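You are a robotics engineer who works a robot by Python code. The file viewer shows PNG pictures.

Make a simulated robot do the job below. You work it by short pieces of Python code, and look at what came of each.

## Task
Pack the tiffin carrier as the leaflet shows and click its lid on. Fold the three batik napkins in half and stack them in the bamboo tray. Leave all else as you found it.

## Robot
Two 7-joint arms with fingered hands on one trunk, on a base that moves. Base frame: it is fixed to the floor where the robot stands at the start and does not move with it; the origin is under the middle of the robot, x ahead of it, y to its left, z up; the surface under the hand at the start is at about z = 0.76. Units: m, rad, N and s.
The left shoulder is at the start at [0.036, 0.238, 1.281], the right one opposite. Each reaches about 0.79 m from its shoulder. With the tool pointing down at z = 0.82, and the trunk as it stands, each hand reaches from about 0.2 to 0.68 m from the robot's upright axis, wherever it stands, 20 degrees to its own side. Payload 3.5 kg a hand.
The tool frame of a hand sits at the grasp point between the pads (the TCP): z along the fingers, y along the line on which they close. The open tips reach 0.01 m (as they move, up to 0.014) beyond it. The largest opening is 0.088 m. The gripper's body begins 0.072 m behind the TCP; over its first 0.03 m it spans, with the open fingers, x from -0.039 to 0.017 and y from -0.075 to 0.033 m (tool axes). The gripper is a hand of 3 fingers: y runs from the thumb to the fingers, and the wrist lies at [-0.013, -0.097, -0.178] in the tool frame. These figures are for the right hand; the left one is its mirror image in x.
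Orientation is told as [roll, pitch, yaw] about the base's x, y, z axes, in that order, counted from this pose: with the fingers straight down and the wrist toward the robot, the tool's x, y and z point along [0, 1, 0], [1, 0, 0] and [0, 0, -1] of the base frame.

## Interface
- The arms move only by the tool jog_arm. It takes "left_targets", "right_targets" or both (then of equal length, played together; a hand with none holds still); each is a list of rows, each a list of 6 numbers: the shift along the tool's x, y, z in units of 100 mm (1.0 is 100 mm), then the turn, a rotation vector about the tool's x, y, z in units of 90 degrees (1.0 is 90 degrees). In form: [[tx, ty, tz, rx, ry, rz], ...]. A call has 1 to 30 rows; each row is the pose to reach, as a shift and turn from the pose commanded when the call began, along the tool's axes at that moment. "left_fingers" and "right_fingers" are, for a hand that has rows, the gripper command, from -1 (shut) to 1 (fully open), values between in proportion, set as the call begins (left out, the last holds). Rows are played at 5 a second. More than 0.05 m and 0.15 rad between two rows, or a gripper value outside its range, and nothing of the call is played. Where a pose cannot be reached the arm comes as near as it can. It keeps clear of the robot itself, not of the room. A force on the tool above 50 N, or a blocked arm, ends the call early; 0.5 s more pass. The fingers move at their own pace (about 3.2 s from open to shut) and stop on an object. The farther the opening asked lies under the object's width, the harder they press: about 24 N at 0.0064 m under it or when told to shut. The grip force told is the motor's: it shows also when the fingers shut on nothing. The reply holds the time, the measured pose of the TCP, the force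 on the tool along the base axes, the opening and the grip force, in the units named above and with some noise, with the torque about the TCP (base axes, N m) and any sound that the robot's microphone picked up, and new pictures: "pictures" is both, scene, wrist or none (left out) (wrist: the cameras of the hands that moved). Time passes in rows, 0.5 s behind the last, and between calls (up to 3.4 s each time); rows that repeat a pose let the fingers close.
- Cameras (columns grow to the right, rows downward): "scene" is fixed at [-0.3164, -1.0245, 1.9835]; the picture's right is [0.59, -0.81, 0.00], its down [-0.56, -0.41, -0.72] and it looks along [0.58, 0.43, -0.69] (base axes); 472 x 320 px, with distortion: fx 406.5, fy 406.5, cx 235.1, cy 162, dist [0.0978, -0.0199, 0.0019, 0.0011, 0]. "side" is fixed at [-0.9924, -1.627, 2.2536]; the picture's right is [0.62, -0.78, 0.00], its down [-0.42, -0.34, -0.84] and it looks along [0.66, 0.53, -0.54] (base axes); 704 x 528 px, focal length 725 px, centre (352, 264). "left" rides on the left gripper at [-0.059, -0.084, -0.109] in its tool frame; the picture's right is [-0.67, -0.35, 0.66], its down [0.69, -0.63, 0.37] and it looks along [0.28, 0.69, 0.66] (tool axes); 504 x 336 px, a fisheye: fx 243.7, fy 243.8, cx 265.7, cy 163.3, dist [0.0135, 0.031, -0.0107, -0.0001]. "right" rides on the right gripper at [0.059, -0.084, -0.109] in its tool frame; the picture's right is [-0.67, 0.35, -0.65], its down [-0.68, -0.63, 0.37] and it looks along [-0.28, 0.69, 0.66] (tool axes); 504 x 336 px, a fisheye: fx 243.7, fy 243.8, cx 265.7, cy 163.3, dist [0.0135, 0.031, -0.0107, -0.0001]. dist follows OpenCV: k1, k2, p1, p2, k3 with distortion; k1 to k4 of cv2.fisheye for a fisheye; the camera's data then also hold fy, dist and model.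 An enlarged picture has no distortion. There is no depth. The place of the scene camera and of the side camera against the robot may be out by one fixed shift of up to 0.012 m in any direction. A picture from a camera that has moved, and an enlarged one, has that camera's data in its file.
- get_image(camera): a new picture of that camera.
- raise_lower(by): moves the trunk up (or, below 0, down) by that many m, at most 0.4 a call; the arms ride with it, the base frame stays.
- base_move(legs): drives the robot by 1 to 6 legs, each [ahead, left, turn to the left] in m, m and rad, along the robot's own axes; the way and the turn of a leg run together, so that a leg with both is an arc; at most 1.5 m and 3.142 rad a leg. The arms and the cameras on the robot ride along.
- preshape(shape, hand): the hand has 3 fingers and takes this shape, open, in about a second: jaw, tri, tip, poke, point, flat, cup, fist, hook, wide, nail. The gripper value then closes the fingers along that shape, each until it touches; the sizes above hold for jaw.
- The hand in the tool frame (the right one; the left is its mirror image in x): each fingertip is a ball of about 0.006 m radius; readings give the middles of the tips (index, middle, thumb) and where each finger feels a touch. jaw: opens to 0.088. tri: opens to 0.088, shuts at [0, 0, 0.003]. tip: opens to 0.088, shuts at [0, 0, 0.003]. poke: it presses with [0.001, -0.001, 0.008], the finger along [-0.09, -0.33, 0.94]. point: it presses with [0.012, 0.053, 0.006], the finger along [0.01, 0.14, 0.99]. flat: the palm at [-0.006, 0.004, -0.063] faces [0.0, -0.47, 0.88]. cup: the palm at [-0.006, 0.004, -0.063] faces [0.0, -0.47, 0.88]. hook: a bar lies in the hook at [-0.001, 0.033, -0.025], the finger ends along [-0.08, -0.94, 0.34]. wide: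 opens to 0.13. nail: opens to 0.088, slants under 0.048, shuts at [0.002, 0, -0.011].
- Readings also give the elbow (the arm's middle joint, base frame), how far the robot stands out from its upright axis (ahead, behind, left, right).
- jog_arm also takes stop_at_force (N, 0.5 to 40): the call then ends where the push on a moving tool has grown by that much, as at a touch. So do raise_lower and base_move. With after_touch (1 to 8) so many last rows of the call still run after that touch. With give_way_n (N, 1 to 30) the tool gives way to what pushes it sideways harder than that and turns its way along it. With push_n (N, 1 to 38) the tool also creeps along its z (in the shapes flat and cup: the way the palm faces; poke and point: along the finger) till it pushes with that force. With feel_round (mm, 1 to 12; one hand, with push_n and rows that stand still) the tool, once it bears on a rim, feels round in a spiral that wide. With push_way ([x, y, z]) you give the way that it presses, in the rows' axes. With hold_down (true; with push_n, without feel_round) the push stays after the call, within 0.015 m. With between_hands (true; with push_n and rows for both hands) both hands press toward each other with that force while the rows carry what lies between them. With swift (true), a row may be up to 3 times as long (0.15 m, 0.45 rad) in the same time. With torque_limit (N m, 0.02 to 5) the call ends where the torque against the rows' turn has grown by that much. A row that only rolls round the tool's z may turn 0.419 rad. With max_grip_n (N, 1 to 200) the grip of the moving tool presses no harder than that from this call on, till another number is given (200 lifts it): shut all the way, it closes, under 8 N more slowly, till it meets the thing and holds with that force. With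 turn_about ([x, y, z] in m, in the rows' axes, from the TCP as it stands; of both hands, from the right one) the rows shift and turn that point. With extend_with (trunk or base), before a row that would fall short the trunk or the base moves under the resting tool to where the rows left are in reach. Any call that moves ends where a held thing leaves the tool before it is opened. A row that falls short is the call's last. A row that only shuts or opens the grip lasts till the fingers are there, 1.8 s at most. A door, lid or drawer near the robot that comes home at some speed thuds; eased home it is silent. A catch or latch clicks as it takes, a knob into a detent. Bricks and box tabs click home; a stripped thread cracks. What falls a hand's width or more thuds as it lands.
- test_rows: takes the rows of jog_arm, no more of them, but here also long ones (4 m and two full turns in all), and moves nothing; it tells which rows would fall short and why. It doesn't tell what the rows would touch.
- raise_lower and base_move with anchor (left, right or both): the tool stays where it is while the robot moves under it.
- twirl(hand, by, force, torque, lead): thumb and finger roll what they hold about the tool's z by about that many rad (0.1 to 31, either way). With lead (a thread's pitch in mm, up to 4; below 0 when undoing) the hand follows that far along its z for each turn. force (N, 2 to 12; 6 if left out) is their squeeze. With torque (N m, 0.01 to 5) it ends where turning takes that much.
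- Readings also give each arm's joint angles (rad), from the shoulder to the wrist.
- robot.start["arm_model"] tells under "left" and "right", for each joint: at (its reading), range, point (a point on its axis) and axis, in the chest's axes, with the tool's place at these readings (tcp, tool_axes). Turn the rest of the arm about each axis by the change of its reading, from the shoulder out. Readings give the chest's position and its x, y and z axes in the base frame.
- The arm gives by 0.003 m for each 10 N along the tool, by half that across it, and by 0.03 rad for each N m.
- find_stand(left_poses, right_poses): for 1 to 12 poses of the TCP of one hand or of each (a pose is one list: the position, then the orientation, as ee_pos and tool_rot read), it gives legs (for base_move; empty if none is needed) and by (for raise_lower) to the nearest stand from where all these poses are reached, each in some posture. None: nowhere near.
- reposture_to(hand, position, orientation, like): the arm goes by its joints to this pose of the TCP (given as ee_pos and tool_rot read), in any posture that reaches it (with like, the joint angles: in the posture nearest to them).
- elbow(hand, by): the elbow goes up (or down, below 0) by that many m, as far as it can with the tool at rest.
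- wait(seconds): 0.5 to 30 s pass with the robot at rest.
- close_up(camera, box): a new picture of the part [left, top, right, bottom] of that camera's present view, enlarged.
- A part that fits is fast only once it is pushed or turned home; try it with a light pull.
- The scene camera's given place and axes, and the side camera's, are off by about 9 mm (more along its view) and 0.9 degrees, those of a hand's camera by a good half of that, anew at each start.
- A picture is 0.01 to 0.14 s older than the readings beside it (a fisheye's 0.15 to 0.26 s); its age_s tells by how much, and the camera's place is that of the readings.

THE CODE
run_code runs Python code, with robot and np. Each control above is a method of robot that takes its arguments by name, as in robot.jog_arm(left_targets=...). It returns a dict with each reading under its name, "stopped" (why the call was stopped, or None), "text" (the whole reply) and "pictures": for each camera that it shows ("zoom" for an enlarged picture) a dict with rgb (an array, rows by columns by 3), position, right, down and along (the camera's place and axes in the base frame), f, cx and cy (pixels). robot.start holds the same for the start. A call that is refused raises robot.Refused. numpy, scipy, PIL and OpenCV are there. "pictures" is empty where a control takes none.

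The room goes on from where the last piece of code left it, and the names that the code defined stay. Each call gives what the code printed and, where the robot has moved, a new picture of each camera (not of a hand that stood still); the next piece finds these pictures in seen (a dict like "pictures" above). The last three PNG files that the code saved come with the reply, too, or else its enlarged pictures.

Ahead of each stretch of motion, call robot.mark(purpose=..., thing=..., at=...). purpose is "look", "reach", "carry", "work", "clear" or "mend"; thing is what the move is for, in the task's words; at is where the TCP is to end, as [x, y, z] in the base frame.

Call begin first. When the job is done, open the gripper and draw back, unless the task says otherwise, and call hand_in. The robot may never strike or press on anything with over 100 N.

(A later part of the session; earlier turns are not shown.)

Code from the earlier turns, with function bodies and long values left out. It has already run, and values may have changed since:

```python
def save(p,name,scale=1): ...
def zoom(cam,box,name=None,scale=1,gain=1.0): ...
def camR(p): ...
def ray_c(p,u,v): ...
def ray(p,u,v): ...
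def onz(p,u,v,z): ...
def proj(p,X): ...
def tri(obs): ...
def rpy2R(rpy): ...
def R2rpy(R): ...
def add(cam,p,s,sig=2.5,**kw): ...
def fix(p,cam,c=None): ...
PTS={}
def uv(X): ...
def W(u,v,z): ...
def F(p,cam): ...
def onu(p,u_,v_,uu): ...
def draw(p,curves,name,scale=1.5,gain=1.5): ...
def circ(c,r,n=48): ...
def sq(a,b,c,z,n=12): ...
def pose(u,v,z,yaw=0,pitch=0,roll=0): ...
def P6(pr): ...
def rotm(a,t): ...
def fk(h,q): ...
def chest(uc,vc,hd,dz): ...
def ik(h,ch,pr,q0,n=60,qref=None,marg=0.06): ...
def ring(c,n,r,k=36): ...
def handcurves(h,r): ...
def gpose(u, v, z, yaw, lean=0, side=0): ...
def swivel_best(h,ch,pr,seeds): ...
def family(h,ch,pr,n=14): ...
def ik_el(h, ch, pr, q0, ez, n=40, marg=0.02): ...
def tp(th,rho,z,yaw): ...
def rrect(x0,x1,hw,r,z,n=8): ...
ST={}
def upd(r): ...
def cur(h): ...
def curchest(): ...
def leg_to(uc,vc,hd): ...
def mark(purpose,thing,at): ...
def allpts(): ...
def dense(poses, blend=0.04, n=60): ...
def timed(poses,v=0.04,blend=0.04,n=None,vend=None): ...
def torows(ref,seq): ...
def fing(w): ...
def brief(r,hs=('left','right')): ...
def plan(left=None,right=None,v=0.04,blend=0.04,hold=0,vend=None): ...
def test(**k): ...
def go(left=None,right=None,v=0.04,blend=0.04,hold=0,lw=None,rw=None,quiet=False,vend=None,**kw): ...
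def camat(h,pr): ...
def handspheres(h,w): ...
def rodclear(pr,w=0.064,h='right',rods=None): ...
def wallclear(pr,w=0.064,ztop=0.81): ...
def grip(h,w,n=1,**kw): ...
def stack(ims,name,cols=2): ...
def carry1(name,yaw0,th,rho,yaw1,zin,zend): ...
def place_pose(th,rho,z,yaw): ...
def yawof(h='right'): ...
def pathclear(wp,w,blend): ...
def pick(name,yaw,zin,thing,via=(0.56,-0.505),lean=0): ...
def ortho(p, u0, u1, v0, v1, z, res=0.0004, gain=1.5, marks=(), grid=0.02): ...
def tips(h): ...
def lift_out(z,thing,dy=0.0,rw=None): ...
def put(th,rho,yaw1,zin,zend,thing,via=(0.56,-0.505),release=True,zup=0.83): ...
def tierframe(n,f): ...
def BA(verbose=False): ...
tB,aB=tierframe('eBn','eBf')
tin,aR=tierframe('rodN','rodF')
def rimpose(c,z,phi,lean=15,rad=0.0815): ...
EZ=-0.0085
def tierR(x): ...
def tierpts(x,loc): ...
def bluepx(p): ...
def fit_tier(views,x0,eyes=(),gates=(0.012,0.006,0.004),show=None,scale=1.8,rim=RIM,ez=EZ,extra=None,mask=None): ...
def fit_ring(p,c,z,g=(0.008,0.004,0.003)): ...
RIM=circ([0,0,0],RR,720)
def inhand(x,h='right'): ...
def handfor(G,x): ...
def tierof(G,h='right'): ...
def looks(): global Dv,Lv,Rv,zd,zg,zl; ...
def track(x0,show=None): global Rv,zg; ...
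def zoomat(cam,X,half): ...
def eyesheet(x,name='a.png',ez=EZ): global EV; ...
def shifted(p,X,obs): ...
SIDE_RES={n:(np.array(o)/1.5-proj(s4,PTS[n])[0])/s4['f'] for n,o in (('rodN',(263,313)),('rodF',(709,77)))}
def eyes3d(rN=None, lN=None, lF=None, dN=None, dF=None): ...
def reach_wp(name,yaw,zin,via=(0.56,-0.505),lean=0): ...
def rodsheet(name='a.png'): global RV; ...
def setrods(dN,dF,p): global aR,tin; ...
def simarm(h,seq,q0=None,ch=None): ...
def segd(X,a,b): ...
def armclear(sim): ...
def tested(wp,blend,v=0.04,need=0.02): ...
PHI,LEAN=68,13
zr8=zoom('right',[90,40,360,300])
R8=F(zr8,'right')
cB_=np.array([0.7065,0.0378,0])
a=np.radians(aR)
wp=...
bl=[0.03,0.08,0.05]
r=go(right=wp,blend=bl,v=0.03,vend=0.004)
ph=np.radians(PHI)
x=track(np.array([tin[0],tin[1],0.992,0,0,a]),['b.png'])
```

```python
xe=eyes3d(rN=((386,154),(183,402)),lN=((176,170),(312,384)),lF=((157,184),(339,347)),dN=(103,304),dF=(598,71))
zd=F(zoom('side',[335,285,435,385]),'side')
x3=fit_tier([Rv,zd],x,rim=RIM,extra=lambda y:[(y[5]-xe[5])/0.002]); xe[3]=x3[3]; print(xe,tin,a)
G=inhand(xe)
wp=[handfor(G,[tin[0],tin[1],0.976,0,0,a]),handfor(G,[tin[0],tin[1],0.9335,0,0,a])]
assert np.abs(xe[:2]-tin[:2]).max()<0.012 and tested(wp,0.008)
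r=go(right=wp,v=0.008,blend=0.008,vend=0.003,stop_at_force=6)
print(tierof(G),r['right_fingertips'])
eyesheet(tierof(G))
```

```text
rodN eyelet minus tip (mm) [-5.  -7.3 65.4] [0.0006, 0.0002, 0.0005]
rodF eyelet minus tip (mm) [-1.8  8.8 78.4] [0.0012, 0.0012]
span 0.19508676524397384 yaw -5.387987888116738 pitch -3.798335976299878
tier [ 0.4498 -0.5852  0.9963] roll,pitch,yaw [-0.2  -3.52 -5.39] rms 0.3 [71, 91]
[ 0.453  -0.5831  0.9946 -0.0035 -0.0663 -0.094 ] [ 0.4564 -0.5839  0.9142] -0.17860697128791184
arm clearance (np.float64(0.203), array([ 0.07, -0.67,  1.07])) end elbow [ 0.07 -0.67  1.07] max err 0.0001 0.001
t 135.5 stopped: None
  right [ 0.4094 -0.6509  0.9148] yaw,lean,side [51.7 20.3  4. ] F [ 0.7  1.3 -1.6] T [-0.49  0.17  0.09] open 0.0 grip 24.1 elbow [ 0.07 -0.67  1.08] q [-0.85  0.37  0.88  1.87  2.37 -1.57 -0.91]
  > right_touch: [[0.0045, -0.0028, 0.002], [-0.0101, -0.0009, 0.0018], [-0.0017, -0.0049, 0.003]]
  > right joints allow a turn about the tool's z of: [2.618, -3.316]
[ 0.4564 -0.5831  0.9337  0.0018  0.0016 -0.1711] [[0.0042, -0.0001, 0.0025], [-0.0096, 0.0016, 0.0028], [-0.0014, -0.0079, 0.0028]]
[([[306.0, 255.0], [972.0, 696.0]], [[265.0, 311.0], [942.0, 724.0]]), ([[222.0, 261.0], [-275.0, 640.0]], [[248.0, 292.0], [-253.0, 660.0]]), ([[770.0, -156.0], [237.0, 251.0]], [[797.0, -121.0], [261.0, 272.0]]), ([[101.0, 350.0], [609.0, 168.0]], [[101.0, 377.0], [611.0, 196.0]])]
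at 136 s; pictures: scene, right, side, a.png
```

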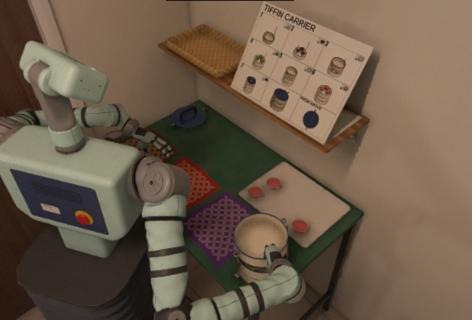

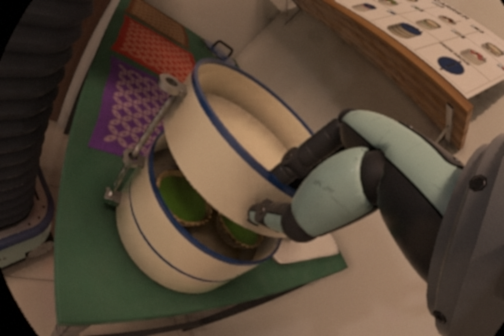

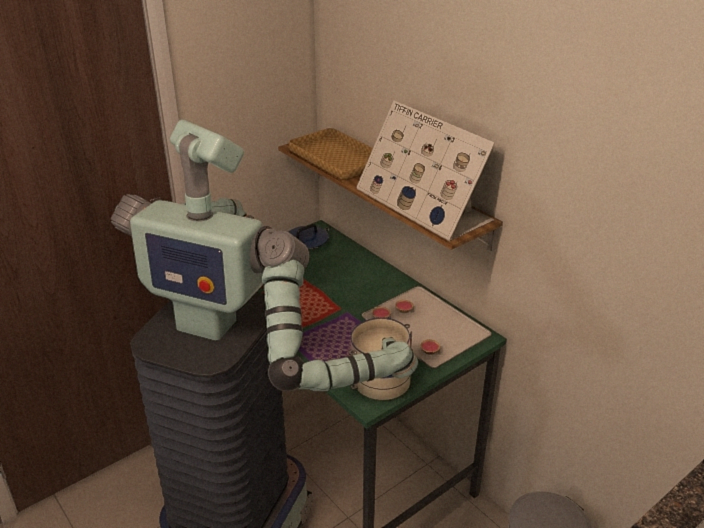

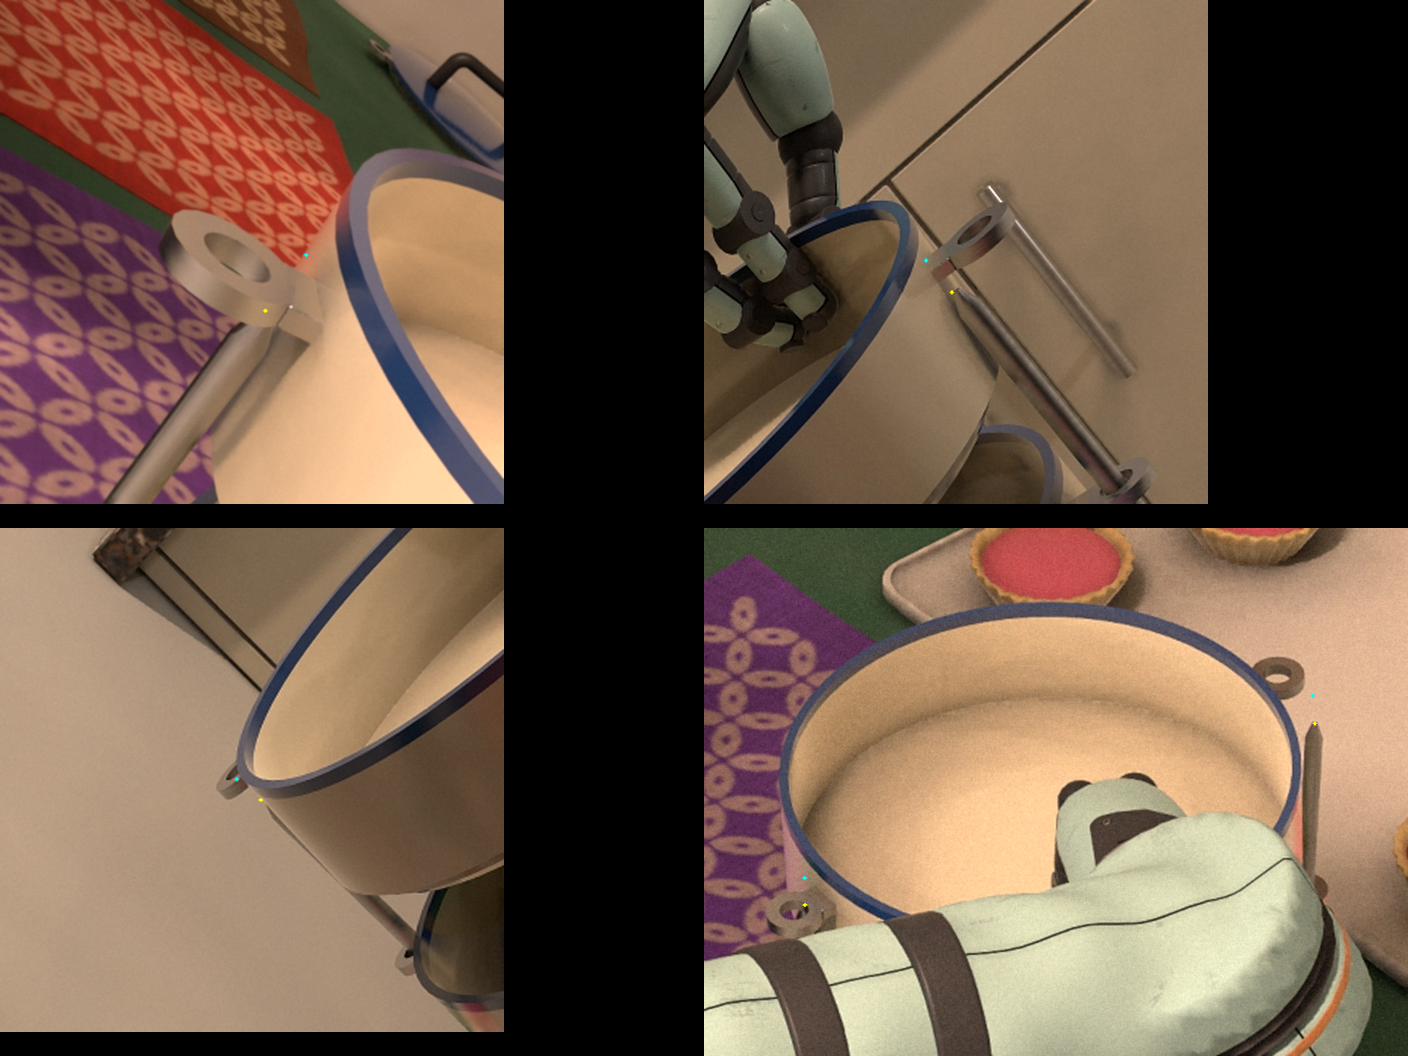

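```python
xe=eyes3d(rN=((237,256),(270,302)),lN=((270,232),(253,291)),lF=((235,244),(267,273)),dN=(90,383),dF=(573,146))
looks(); x3=fit_tier([Rv,Dv],xe,rim=RIM,extra=lambda y:[(y[5]-xe[5])/0.002]); xe[3]=x3[3]; print(xe,np.degrees(xe[3:]),tin,aR)
```

```text
rodN eyelet minus tip (mm) [-10.3  -6.7   7.3] [0.0001, 0.0002, 0.0003]
rodF eyelet minus tip (mm) [-6.3 12.7 17.2] [0.0006, 0.0006]
span 0.1954383756964991 yaw -4.416645156120128 pitch -2.9128928838818653
tier [ 0.4456 -0.5823  0.9369] roll,pitch,yaw [-0.47 -2.62 -4.42] rms 0.52 [77, 88]
[ 0.4481 -0.5809  0.9349 -0.0081 -0.0508 -0.0771] [-0.4652 -2.9129 -4.4166] [ 0.4564 -0.5839  0.9142] -10.233425646411622
at 136 s; pictures: 228_zoom.png, 229_zoom.png, 230_zoom.png
```

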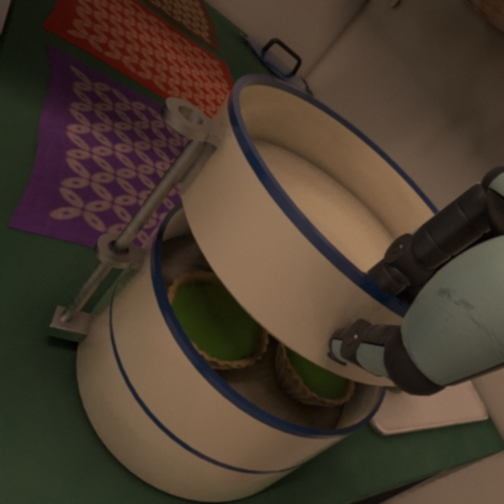

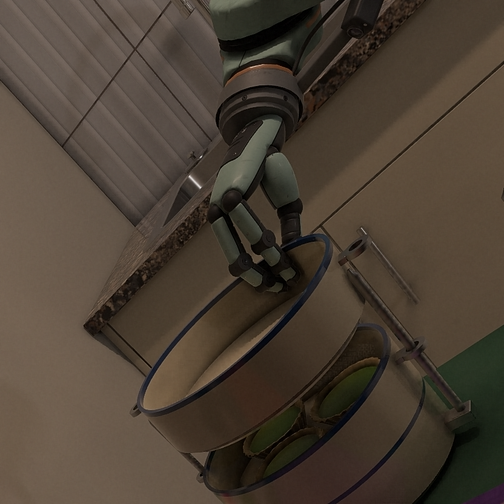

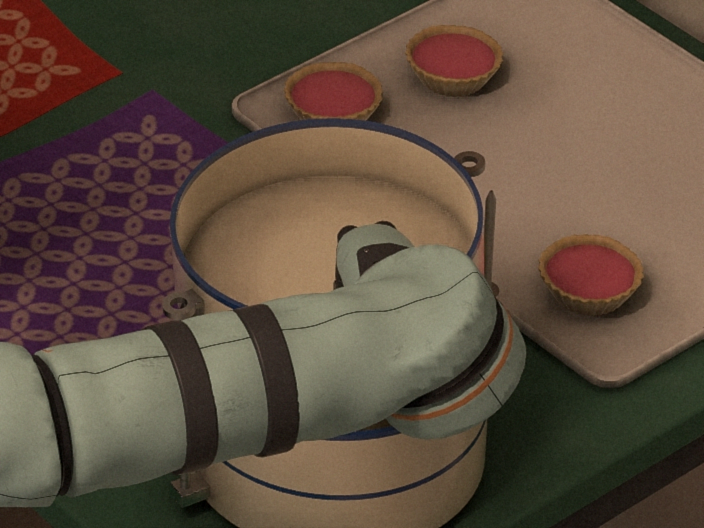

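```python
G=inhand(xe)
r=go(right=[handfor(G,[tin[0],tin[1],0.9345,0,0,a])],v=0.006,vend=0.003,stop_at_force=6)
print(tierof(G),r['right_fingertips'])
eyesheet(tierof(G))
```

```text
t 137.1 stopped: None
  right [ 0.4095 -0.65    0.9151] yaw,lean,side [44.9 19.   6.9] F [ 0.9  0.6 -2.4] T [-0.37  0.03  0.12] open 0.0 grip 24.3 elbow [ 0.06 -0.67  1.08] q [-0.87  0.35  0.88  1.91  2.31 -1.49 -0.83]
  > right_touch: [[0.0051, -0.0025, 0.0019], [-0.011, -0.0015, 0.0027], [-0.0018, -0.0043, 0.0033]]
  > right joints allow a turn about the tool's z of: [2.443, -3.491]
[ 0.4561 -0.5846  0.9341  0.0003  0.0004 -0.1795] [[0.0054, 0.0009, 0.0024], [-0.0096, 0.0016, 0.0028], [-0.0012, -0.0091, 0.0027]]
[([[305.0, 259.0], [993.0, 616.0]], [[268.0, 316.0], [961.0, 639.0]]), ([[222.0, 259.0], [-274.0, 636.0]], [[248.0, 293.0], [-253.0, 660.0]]), ([[760.0, -149.0], [229.0, 255.0]], [[788.0, -112.0], [252.0, 281.0]]), ([[102.0, 342.0], [613.0, 162.0]], [[101.0, 368.0], [611.0, 187.0]])]
at 137 s; pictures: scene, right, side, a.png
```

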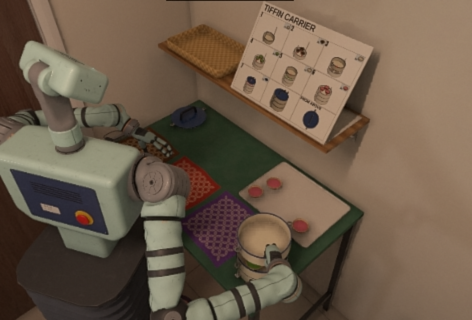

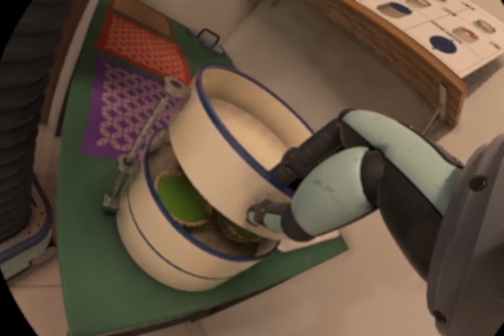

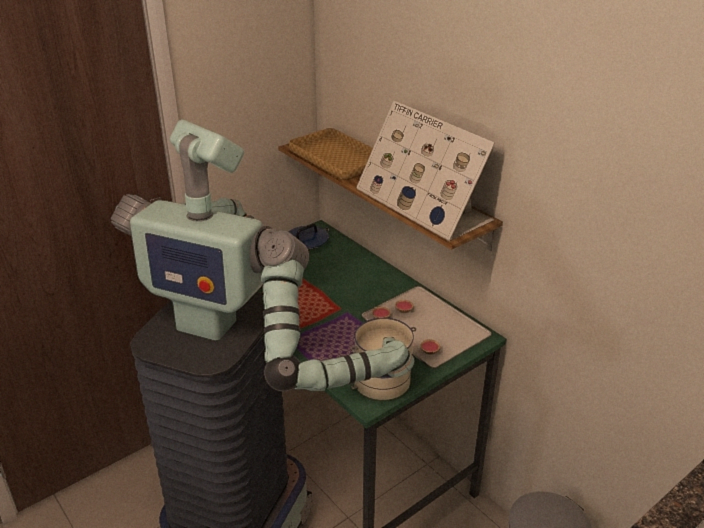

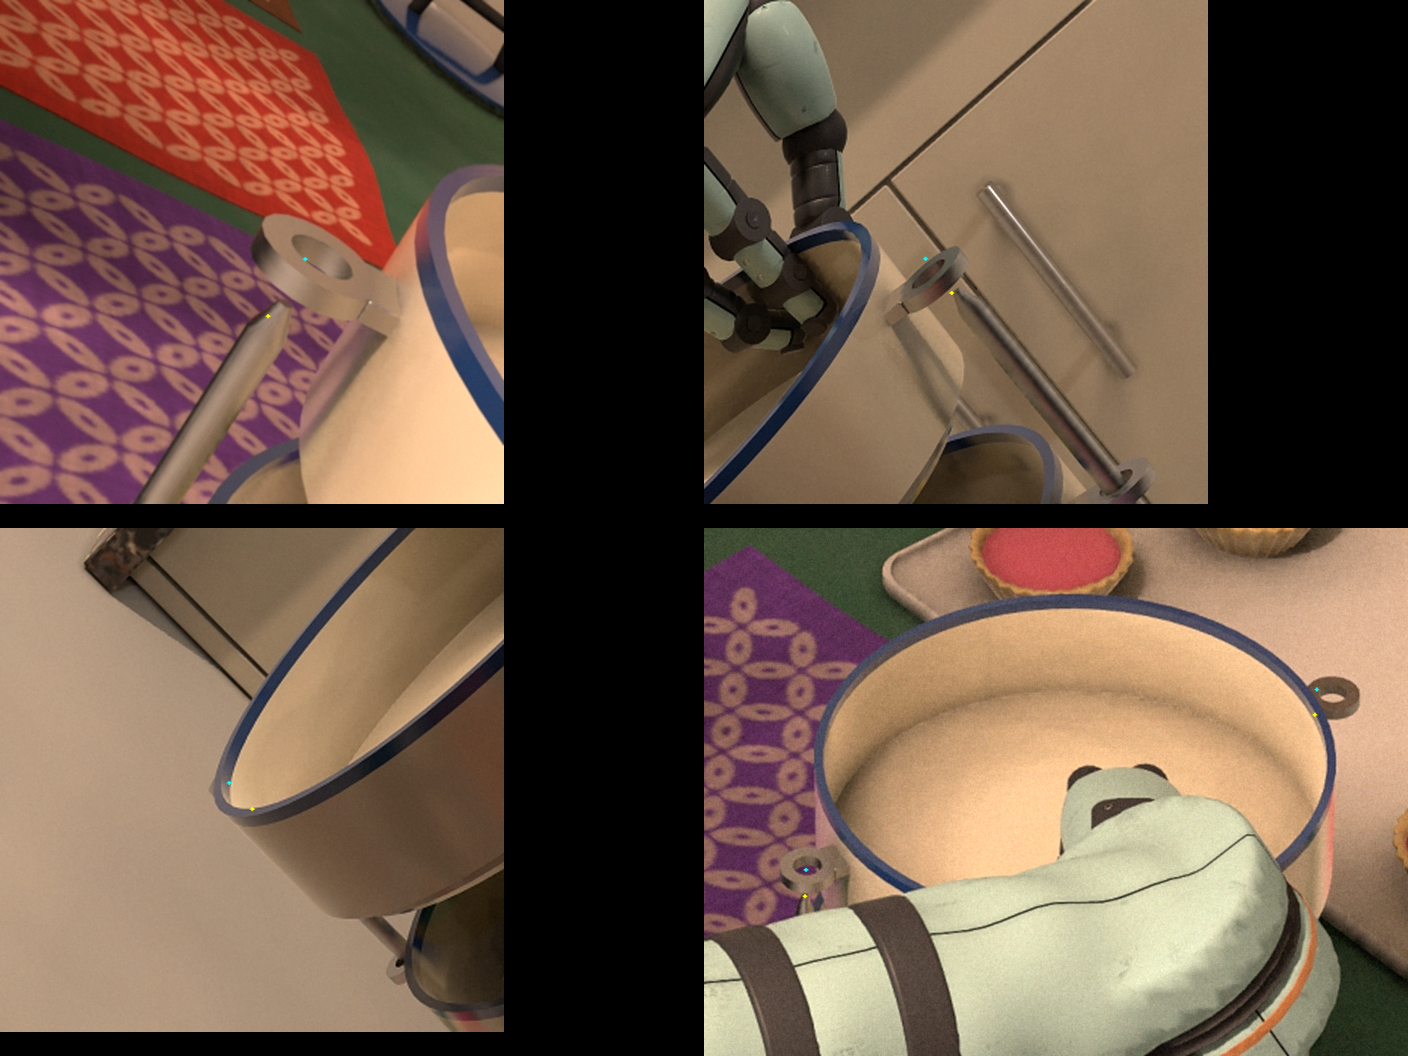

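```python
EYE=0.0972
def angshift(p,d): q=dict(p); q['cx']=p['cx']+d[0]*p['f']; q['cy']=p['cy']+d[1]*p['f']; return q
def fit_rel(x0,rN,lN,dN,dF,lF=None):
    dr=(np.array(rN[1])-proj(EV[0],PTS['rodN'])[0])/EV[0]['f']; dl=(np.array(lN[1])-proj(EV[1],PTS['rodN'])[0])/EV[1]['f']; dd=(SIDE_RES['rodN']+SIDE_RES['rodF'])/2
    looks()
    eyes=[(angshift(EV[0],dr),-1,*rN[0]),(angshift(EV[1],dl),-1,*lN[0])]
    if dN: eyes.append((angshift(EV[3],dd),-1,*dN))
    if dF: eyes.append((angshift(EV[3],dd),1,*dF))
    if lF: eyes.append((angshift(EV[2],dl),1,*lF))
    x=fit_tier([angshift(Lv,dl),angshift(Dv,dd)],x0,eyes=eyes,rim=RIM)
    for sg,n in ((-1,'rodN'),(1,'rodF')): print(n,'eyelet minus tip (mm)',(uv(tierpts(x,[sg*EYE,0,EZ])[0]-PTS[n])*1000).round(1))
    print([np.round(proj(p,tierpts(x,[sg*EYE,0,EZ]))[0]-[u_,v_],1) for p,sg,u_,v_ in eyes])
    return x
xe=fit_rel(tierof(G)+[0.003,-0.002,0,0,0,-0.03],rN=((321,256),(281,302)),lN=((229,272),(254,291)),dN=(103,337),dF=(631,163))
```

```text
tier [ 0.4578 -0.5856  0.9339] roll,pitch,yaw [ -0.36  -1.06 -12.55] rms 0.43 [87, 92]
rodN eyelet minus tip (mm) [2.  2.1 9.4]
rodF eyelet minus tip (mm) [ 1.  -5.7 13. ]
[array([-0.2, -5.9]), array([-3.5,  0.3]), array([-0.3,  2.5]), array([-3.4, -0.3])]
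at 137 s; pictures: 237_zoom.png, 238_zoom.png, 239_zoom.png
```

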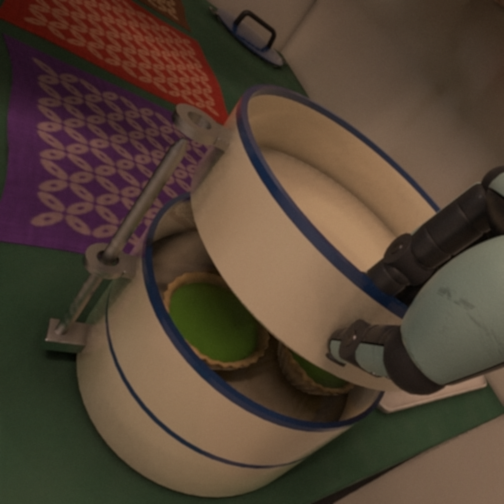

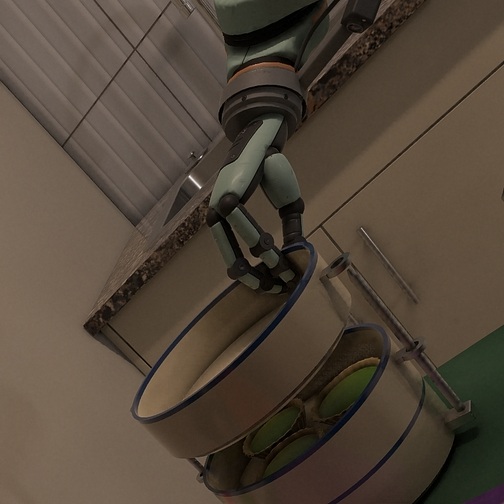

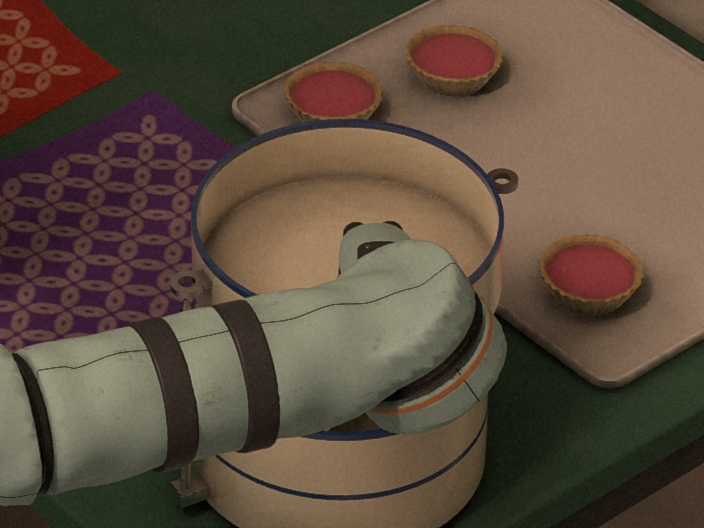

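```python
xe[5]-=np.radians(0.25); G=inhand(xe)
r=go(right=[handfor(G,[tin[0],tin[1],0.9315,0,np.radians(-0.8),a])],v=0.004,vend=0.003,stop_at_force=6)
print(tierof(G),r['right_fingertips'])
eyesheet(tierof(G))
```

```text
t 138.1 stopped: None
  right [ 0.4112 -0.6493  0.9123] yaw,lean,side [47.  19.2  7.1] F [ 1.2  0.6 -2.1] T [-0.38  0.12  0.15] open 0.0 grip 23.7 elbow [ 0.07 -0.67  1.08] q [-0.86  0.37  0.87  1.88  2.33 -1.52 -0.84]
  > right_touch: [[0.0048, -0.0016, 0.0024], [-0.0101, -0.0012, 0.0017], [-0.0015, -0.0049, 0.0035]]
  > right joints allow a turn about the tool's z of: [2.443, -3.491]
[ 0.457  -0.5833  0.9314 -0.0018 -0.0169 -0.1851] [[0.0054, 0.0009, 0.0024], [-0.0088, 0.0026, 0.0026], [-0.0015, -0.0079, 0.0018]]
[([[298.0, 267.0], [1005.0, 634.0]], [[273.0, 307.0], [974.0, 657.0]]), ([[221.0, 267.0], [-285.0, 633.0]], [[239.0, 284.0], [-262.0, 652.0]]), ([[778.0, -140.0], [237.0, 252.0]], [[797.0, -121.0], [261.0, 272.0]]), ([[100.0, 349.0], [614.0, 161.0]], [[101.0, 368.0], [611.0, 187.0]])]
at 138 s; pictures: scene, side, a.png
```

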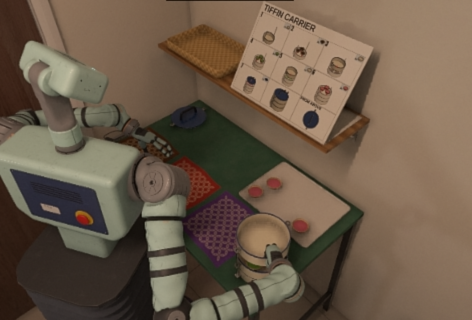

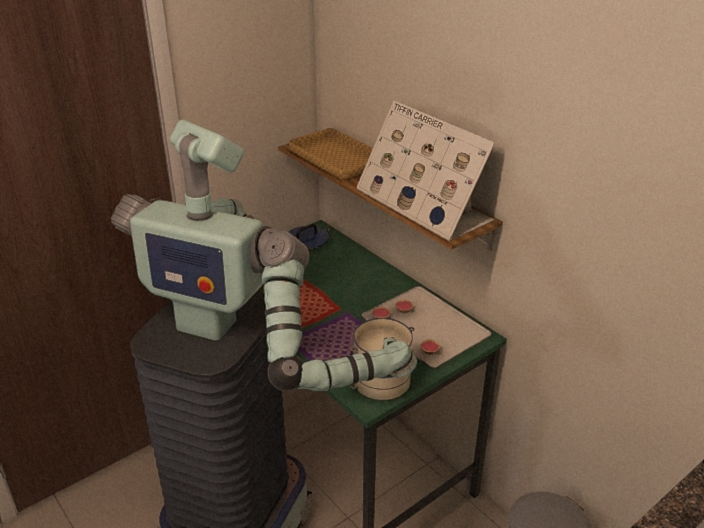

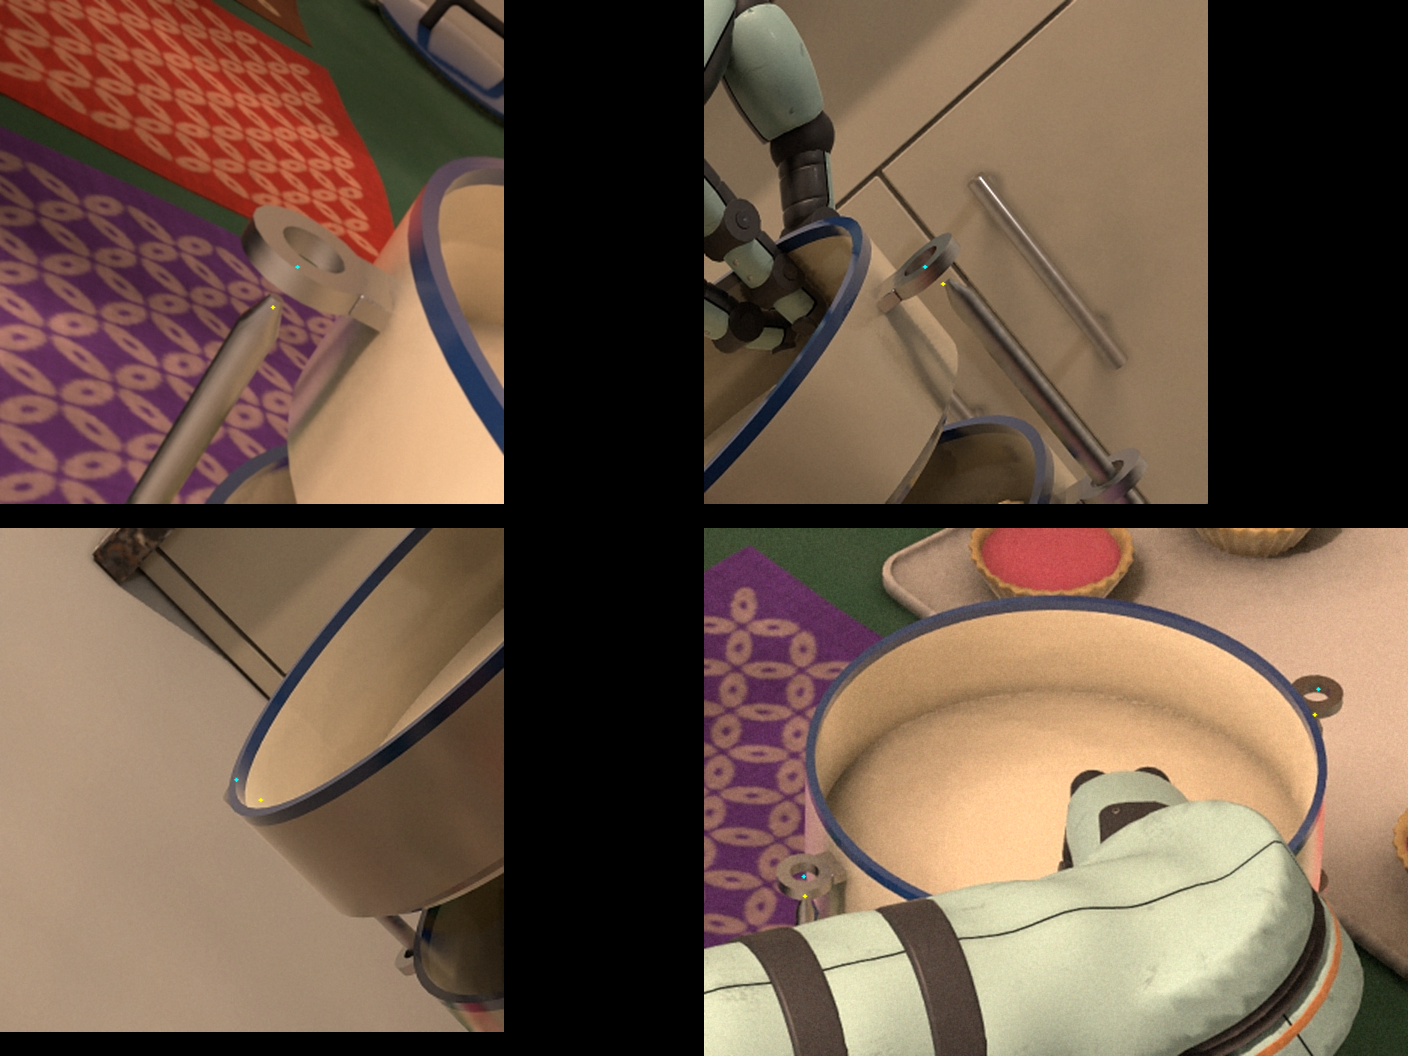

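```python
xe=fit_rel(tierof(G),rN=((313,249),(277,298)),lN=((219,260),(246,282)),dN=(100,344),dF=(614,162))
off=[np.linalg.norm((tierpts(xe,[sg*EYE,0,EZ])[0]-PTS[n])[:2]) for sg,n in ((-1,'rodN'),(1,'rodF'))]; print(off)
assert max(off)<0.0035
G=inhand(xe)
r=go(right=[handfor(G,[tin[0],tin[1],xe[2]-0.002,0,xe[4],a]),handfor(G,[tin[0],tin[1],0.909,0,0,a])],v=0.004,blend=0.001,vend=0.003,stop_at_force=6)
print(tierof(G),r['right_fingertips'])
eyesheet(tierof(G))
```

```text
tier [ 0.4565 -0.5831  0.9324] roll,pitch,yaw [  0.45   0.1  -10.07] rms 0.48 [80, 90]
rodN eyelet minus tip (mm) [-0.3  0.6  9.8]
rodF eyelet minus tip (mm) [0.5 1.1 9.5]
[array([-6.9, -5.8]), array([ 5.3, -6.2]), array([-0. , -0.3]), array([-2.1, -0.1])]
[np.float64(0.0006994221043756096), np.float64(0.0011682066758536048)]
t 139.8 stopped: None
  right [ 0.4109 -0.65    0.8897] yaw,lean,side [47.  18.9  7.1] F [ 0.1  0.5 -0.8] T [-0.3  -0.02  0.16] open 0.0 grip 24.0 elbow [ 0.07 -0.67  1.07] q [-0.82  0.36  0.84  1.83  2.3  -1.52 -0.89]
  > right_touch: [[0.0051, -0.0015, 0.0013], [-0.0097, -0.0012, 0.0014], [-0.001, -0.0051, 0.0026]]
  > right joints allow a turn about the tool's z of: [4.887, -3.491]
[ 0.4563 -0.5837  0.9094  0.0037  0.0045 -0.1757] [[0.0054, 0.0009, 0.0024], [-0.0088, 0.0026, 0.0026], [-0.0015, -0.0079, 0.0018]]
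[([[263.0, 325.0], [960.0, 707.0]], [[311.0, 255.0], [1001.0, 675.0]]), ([[247.0, 295.0], [-263.0, 658.0]], [[215.0, 260.0], [-290.0, 630.0]]), ([[799.0, -108.0], [258.0, 278.0]], [[766.0, -145.0], [229.0, 248.0]]), ([[100.0, 373.0], [609.0, 192.0]], [[101.0, 342.0], [611.0, 160.0]])]
at 140 s; pictures: scene, right, side, a.png
```

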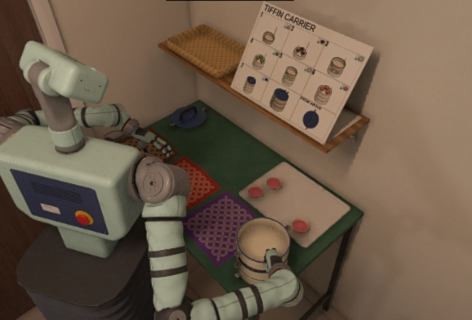

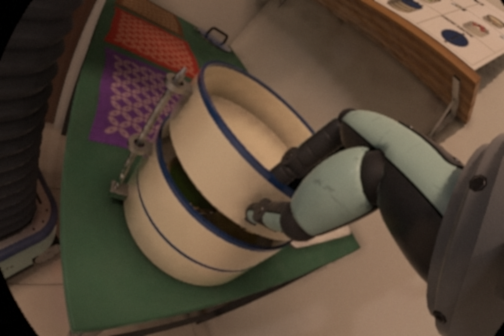

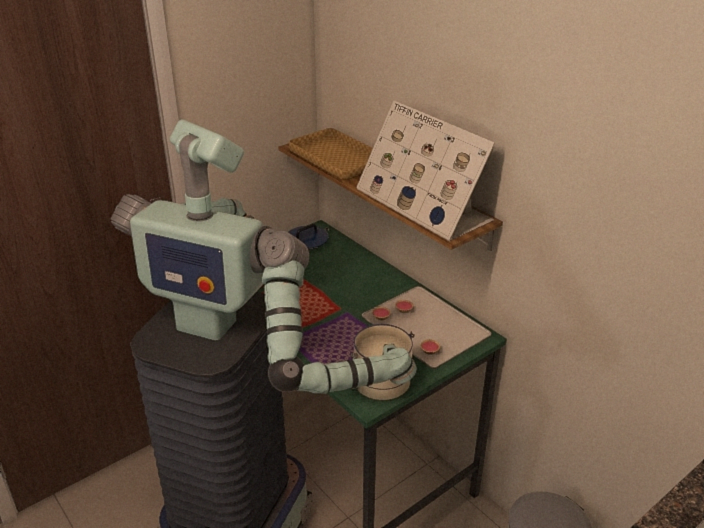

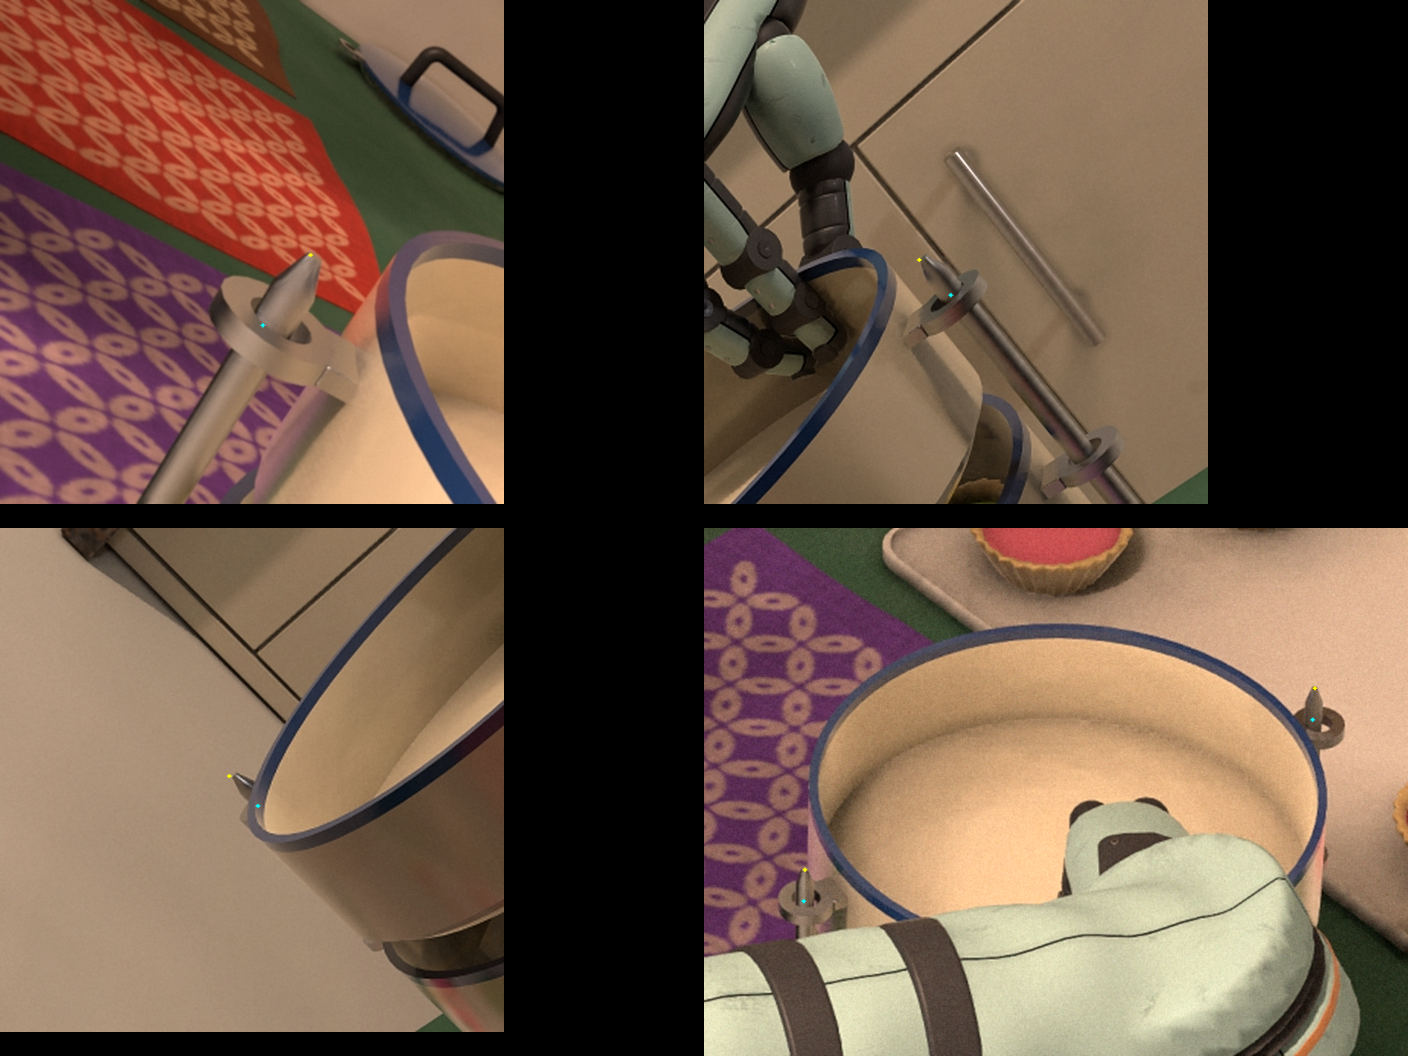

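```python
r=go(right=[handfor(G,[tin[0]-0.0008,tin[1]+0.0003,0.891,0,0,a+0.005])],v=0.004,vend=0.002,stop_at_force=6)
print(tierof(G),r['right_fingertips'])
zl=zoom('left',[295,60,405,170],'a.png',2.0,1.6); zd=zoom('side',[340,315,430,410],'b.png',1.5,1.6)
zg=zoom('right',[100,40,340,300],'c.png',1.8,1.4)
x3=fit_tier([F(zl,'left'),F(zd,'side')],tierof(G),rim=RIM)
```

```text
t 141.7 stopped: stopped in row 6 (right hand): the force on the tool changed by as much as was asked; the commanded pose now lies on the row's line, as far along as the tool got
  right [ 0.4102 -0.65    0.875 ] yaw,lean,side [47.3 18.7  6.6] F [1.1 2.2 0.1] T [-0.46  0.29  0.18] open 0.0 grip 24.2 elbow [ 0.08 -0.66  1.06] q [-0.8   0.34  0.83  1.79  2.27 -1.52 -0.93]
  > right_touch: [[0.0051, -0.0016, 0.0022], [-0.01, 0.0006, 0.0025], [0.0001, -0.0052, 0.0026]]
  > right joints allow a turn about the tool's z of: [4.887, -3.316]
  > stopped in row 6 (right hand): the force on the tool changed by as much as was asked; the commanded pose now lies on the row's line, as far along as the tool got
[ 0.4554 -0.5835  0.8942 -0.0043 -0.0005 -0.1736] [[0.0054, 0.0009, 0.0024], [-0.0095, 0.0034, 0.0032], [0.0008, -0.008, 0.0011]]
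tier [ 0.4559 -0.5832  0.8942] roll,pitch,yaw [  0.79   0.33 -10.43] rms 1.0 [102, 88]
at 142 s; pictures: scene, right, side, a.png, b.png, c.png
```

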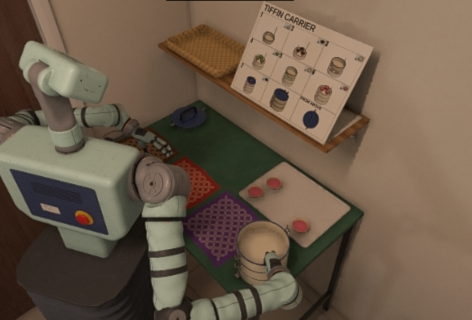

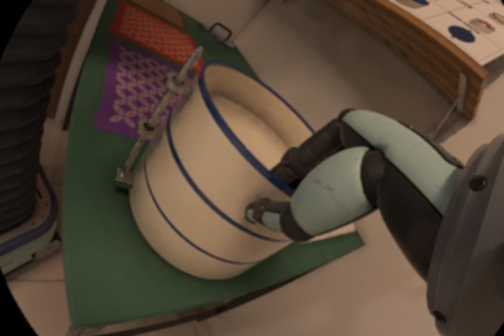

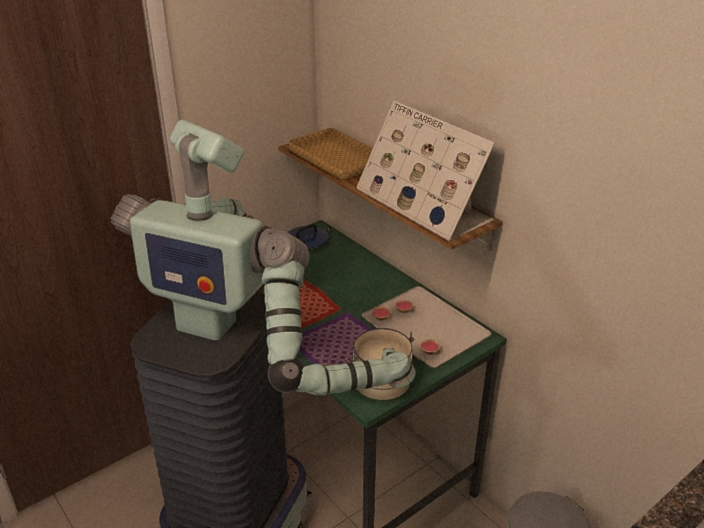

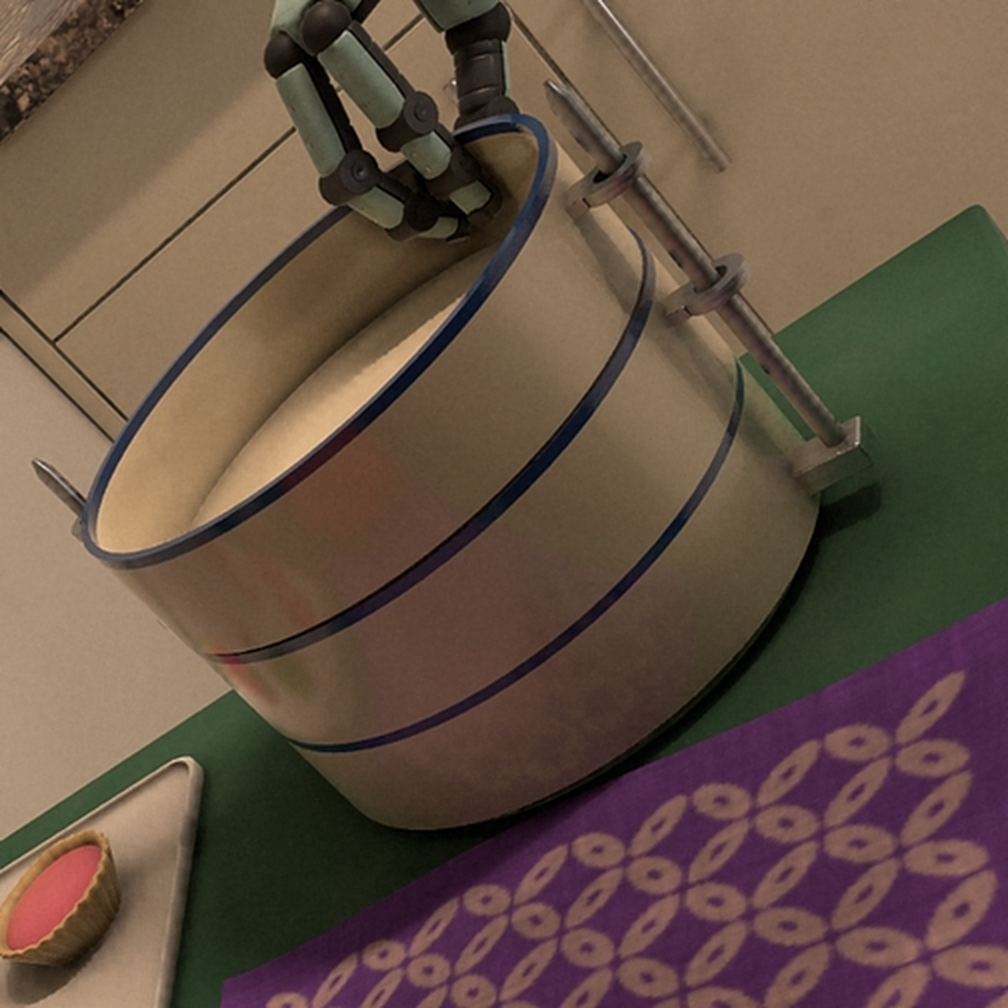

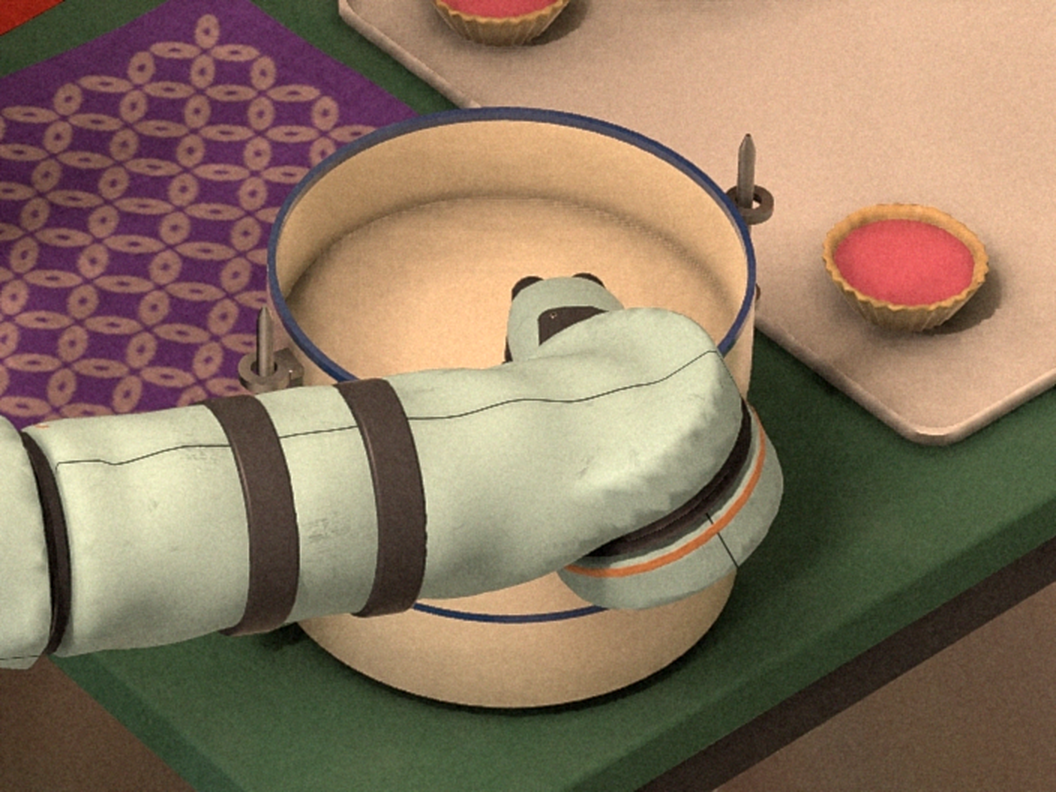

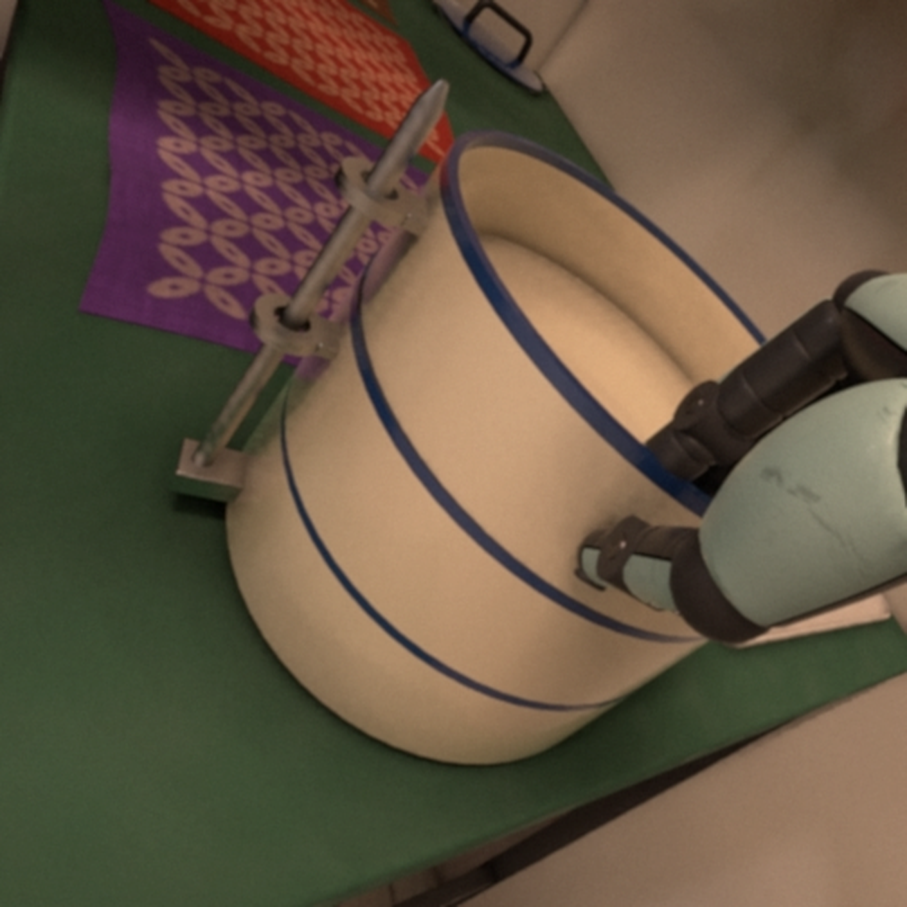

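```python
p,R=cur('right'); mark('clear','tier',p+[0,0,0.055])
r=grip('right',0.034,1)
lift_out(0.93,'tier')
zl=zoom('left',[295,60,405,170],'a.png',2.0,1.6)
x3=fit_tier([F(zl,'left')],[tin[0],tin[1],0.893,0,0,a],rim=RIM)
for nm,yaws in (('P1',(20,50)),('P2',(10,40)),('P3',(-30,0,30))):
    for y in yaws:
        wp=reach_wp(nm,y,0.945,(0.53,-0.49)); sim=simarm('right',timed([cur('right')]+wp,0.02,[0.06,0.025]))
        print(nm,y,armclear(sim),uv(sim[-1][1][3]).round(2),sim[-1][0].round(2),round(sim[-1][2],4),pathclear(wp,0.074,[0.06,0.025]))
brief(ST|{'text':''},['right'])
```

```text
t 143.2 stopped: None
  right [ 0.4108 -0.6504  0.8744] yaw,lean,side [47.2 19.   6.6] F [ 0.   1.8 -0.1] T [-0.22  0.06  0.06] open 0.035 grip 0.0 elbow [ 0.08 -0.66  1.06] q [-0.8   0.34  0.83  1.79  2.28 -1.52 -0.93]
  > left_mean force: [-1.95, 3.58, -1.64]
  > right_mean force: [0.74, 2.09, 0.44]
  > right joints allow a turn about the tool's z of: [4.887, -3.316]
tier [ 0.4548 -0.5854  0.8926] roll,pitch,yaw [  0.05   0.34 -10.9 ] rms 0.47 [120]
P1 20 (np.float64(0.012), array([ 0.33, -0.54,  0.97])) [ 0.33 -0.54  0.97] [ 0.12  0.39 -0.04  1.54  0.54 -1.14  0.59] 0.0001 0.063
P1 50 (np.float64(0.015), array([ 0.35, -0.56,  0.99])) [ 0.35 -0.56  0.99] [ 0.16  0.51 -0.04  1.42  1.07 -1.09 -0.14] 0.0001 0.066
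P2 10 (np.float64(0.018), array([ 0.35, -0.57,  0.99])) [ 0.39 -0.51  1.  ] [ 0.36  0.45 -0.01  1.17  0.5  -1.04  0.65] 0.0001 0.062
P2 40 (np.float64(0.041), array([ 0.38, -0.58,  1.01])) [ 0.41 -0.52  1.02] [ 0.39  0.53 -0.    1.04  1.05 -0.98 -0.19] 0.0001 0.065
P3 -30 (np.float64(0.005), array([ 0.29, -0.58,  0.97])) [ 0.29 -0.58  0.97] [-0.03  0.41  0.34  1.52  0.33 -1.31  1.17] 0.0001 0.034
P3 0 (np.float64(-0.007), array([ 0.28, -0.61,  0.99])) [ 0.28 -0.61  0.99] [-0.11  0.51  0.36  1.49  0.7  -1.04  0.46] 0.0001 -0.0
P3 30 (np.float64(0.005), array([ 0.3 , -0.63,  1.01])) [ 0.3  -0.63  1.01] [-0.09  0.63  0.36  1.33  1.27 -1.04 -0.32] 0.0001 0.015
t 144.4 stopped: None
  right [ 0.4108 -0.6503  0.9301] yaw,lean,side [47.2 18.8  6.6] F [-0.4  0.9 -1. ] T [-0.08  0.02 -0.15] open 0.0351 grip 0.0 elbow [ 0.07 -0.68  1.09] q [-0.89  0.4   0.88  1.92  2.35 -1.5  -0.82]
  >
at 144 s; pictures: scene, right, side, a.png
```

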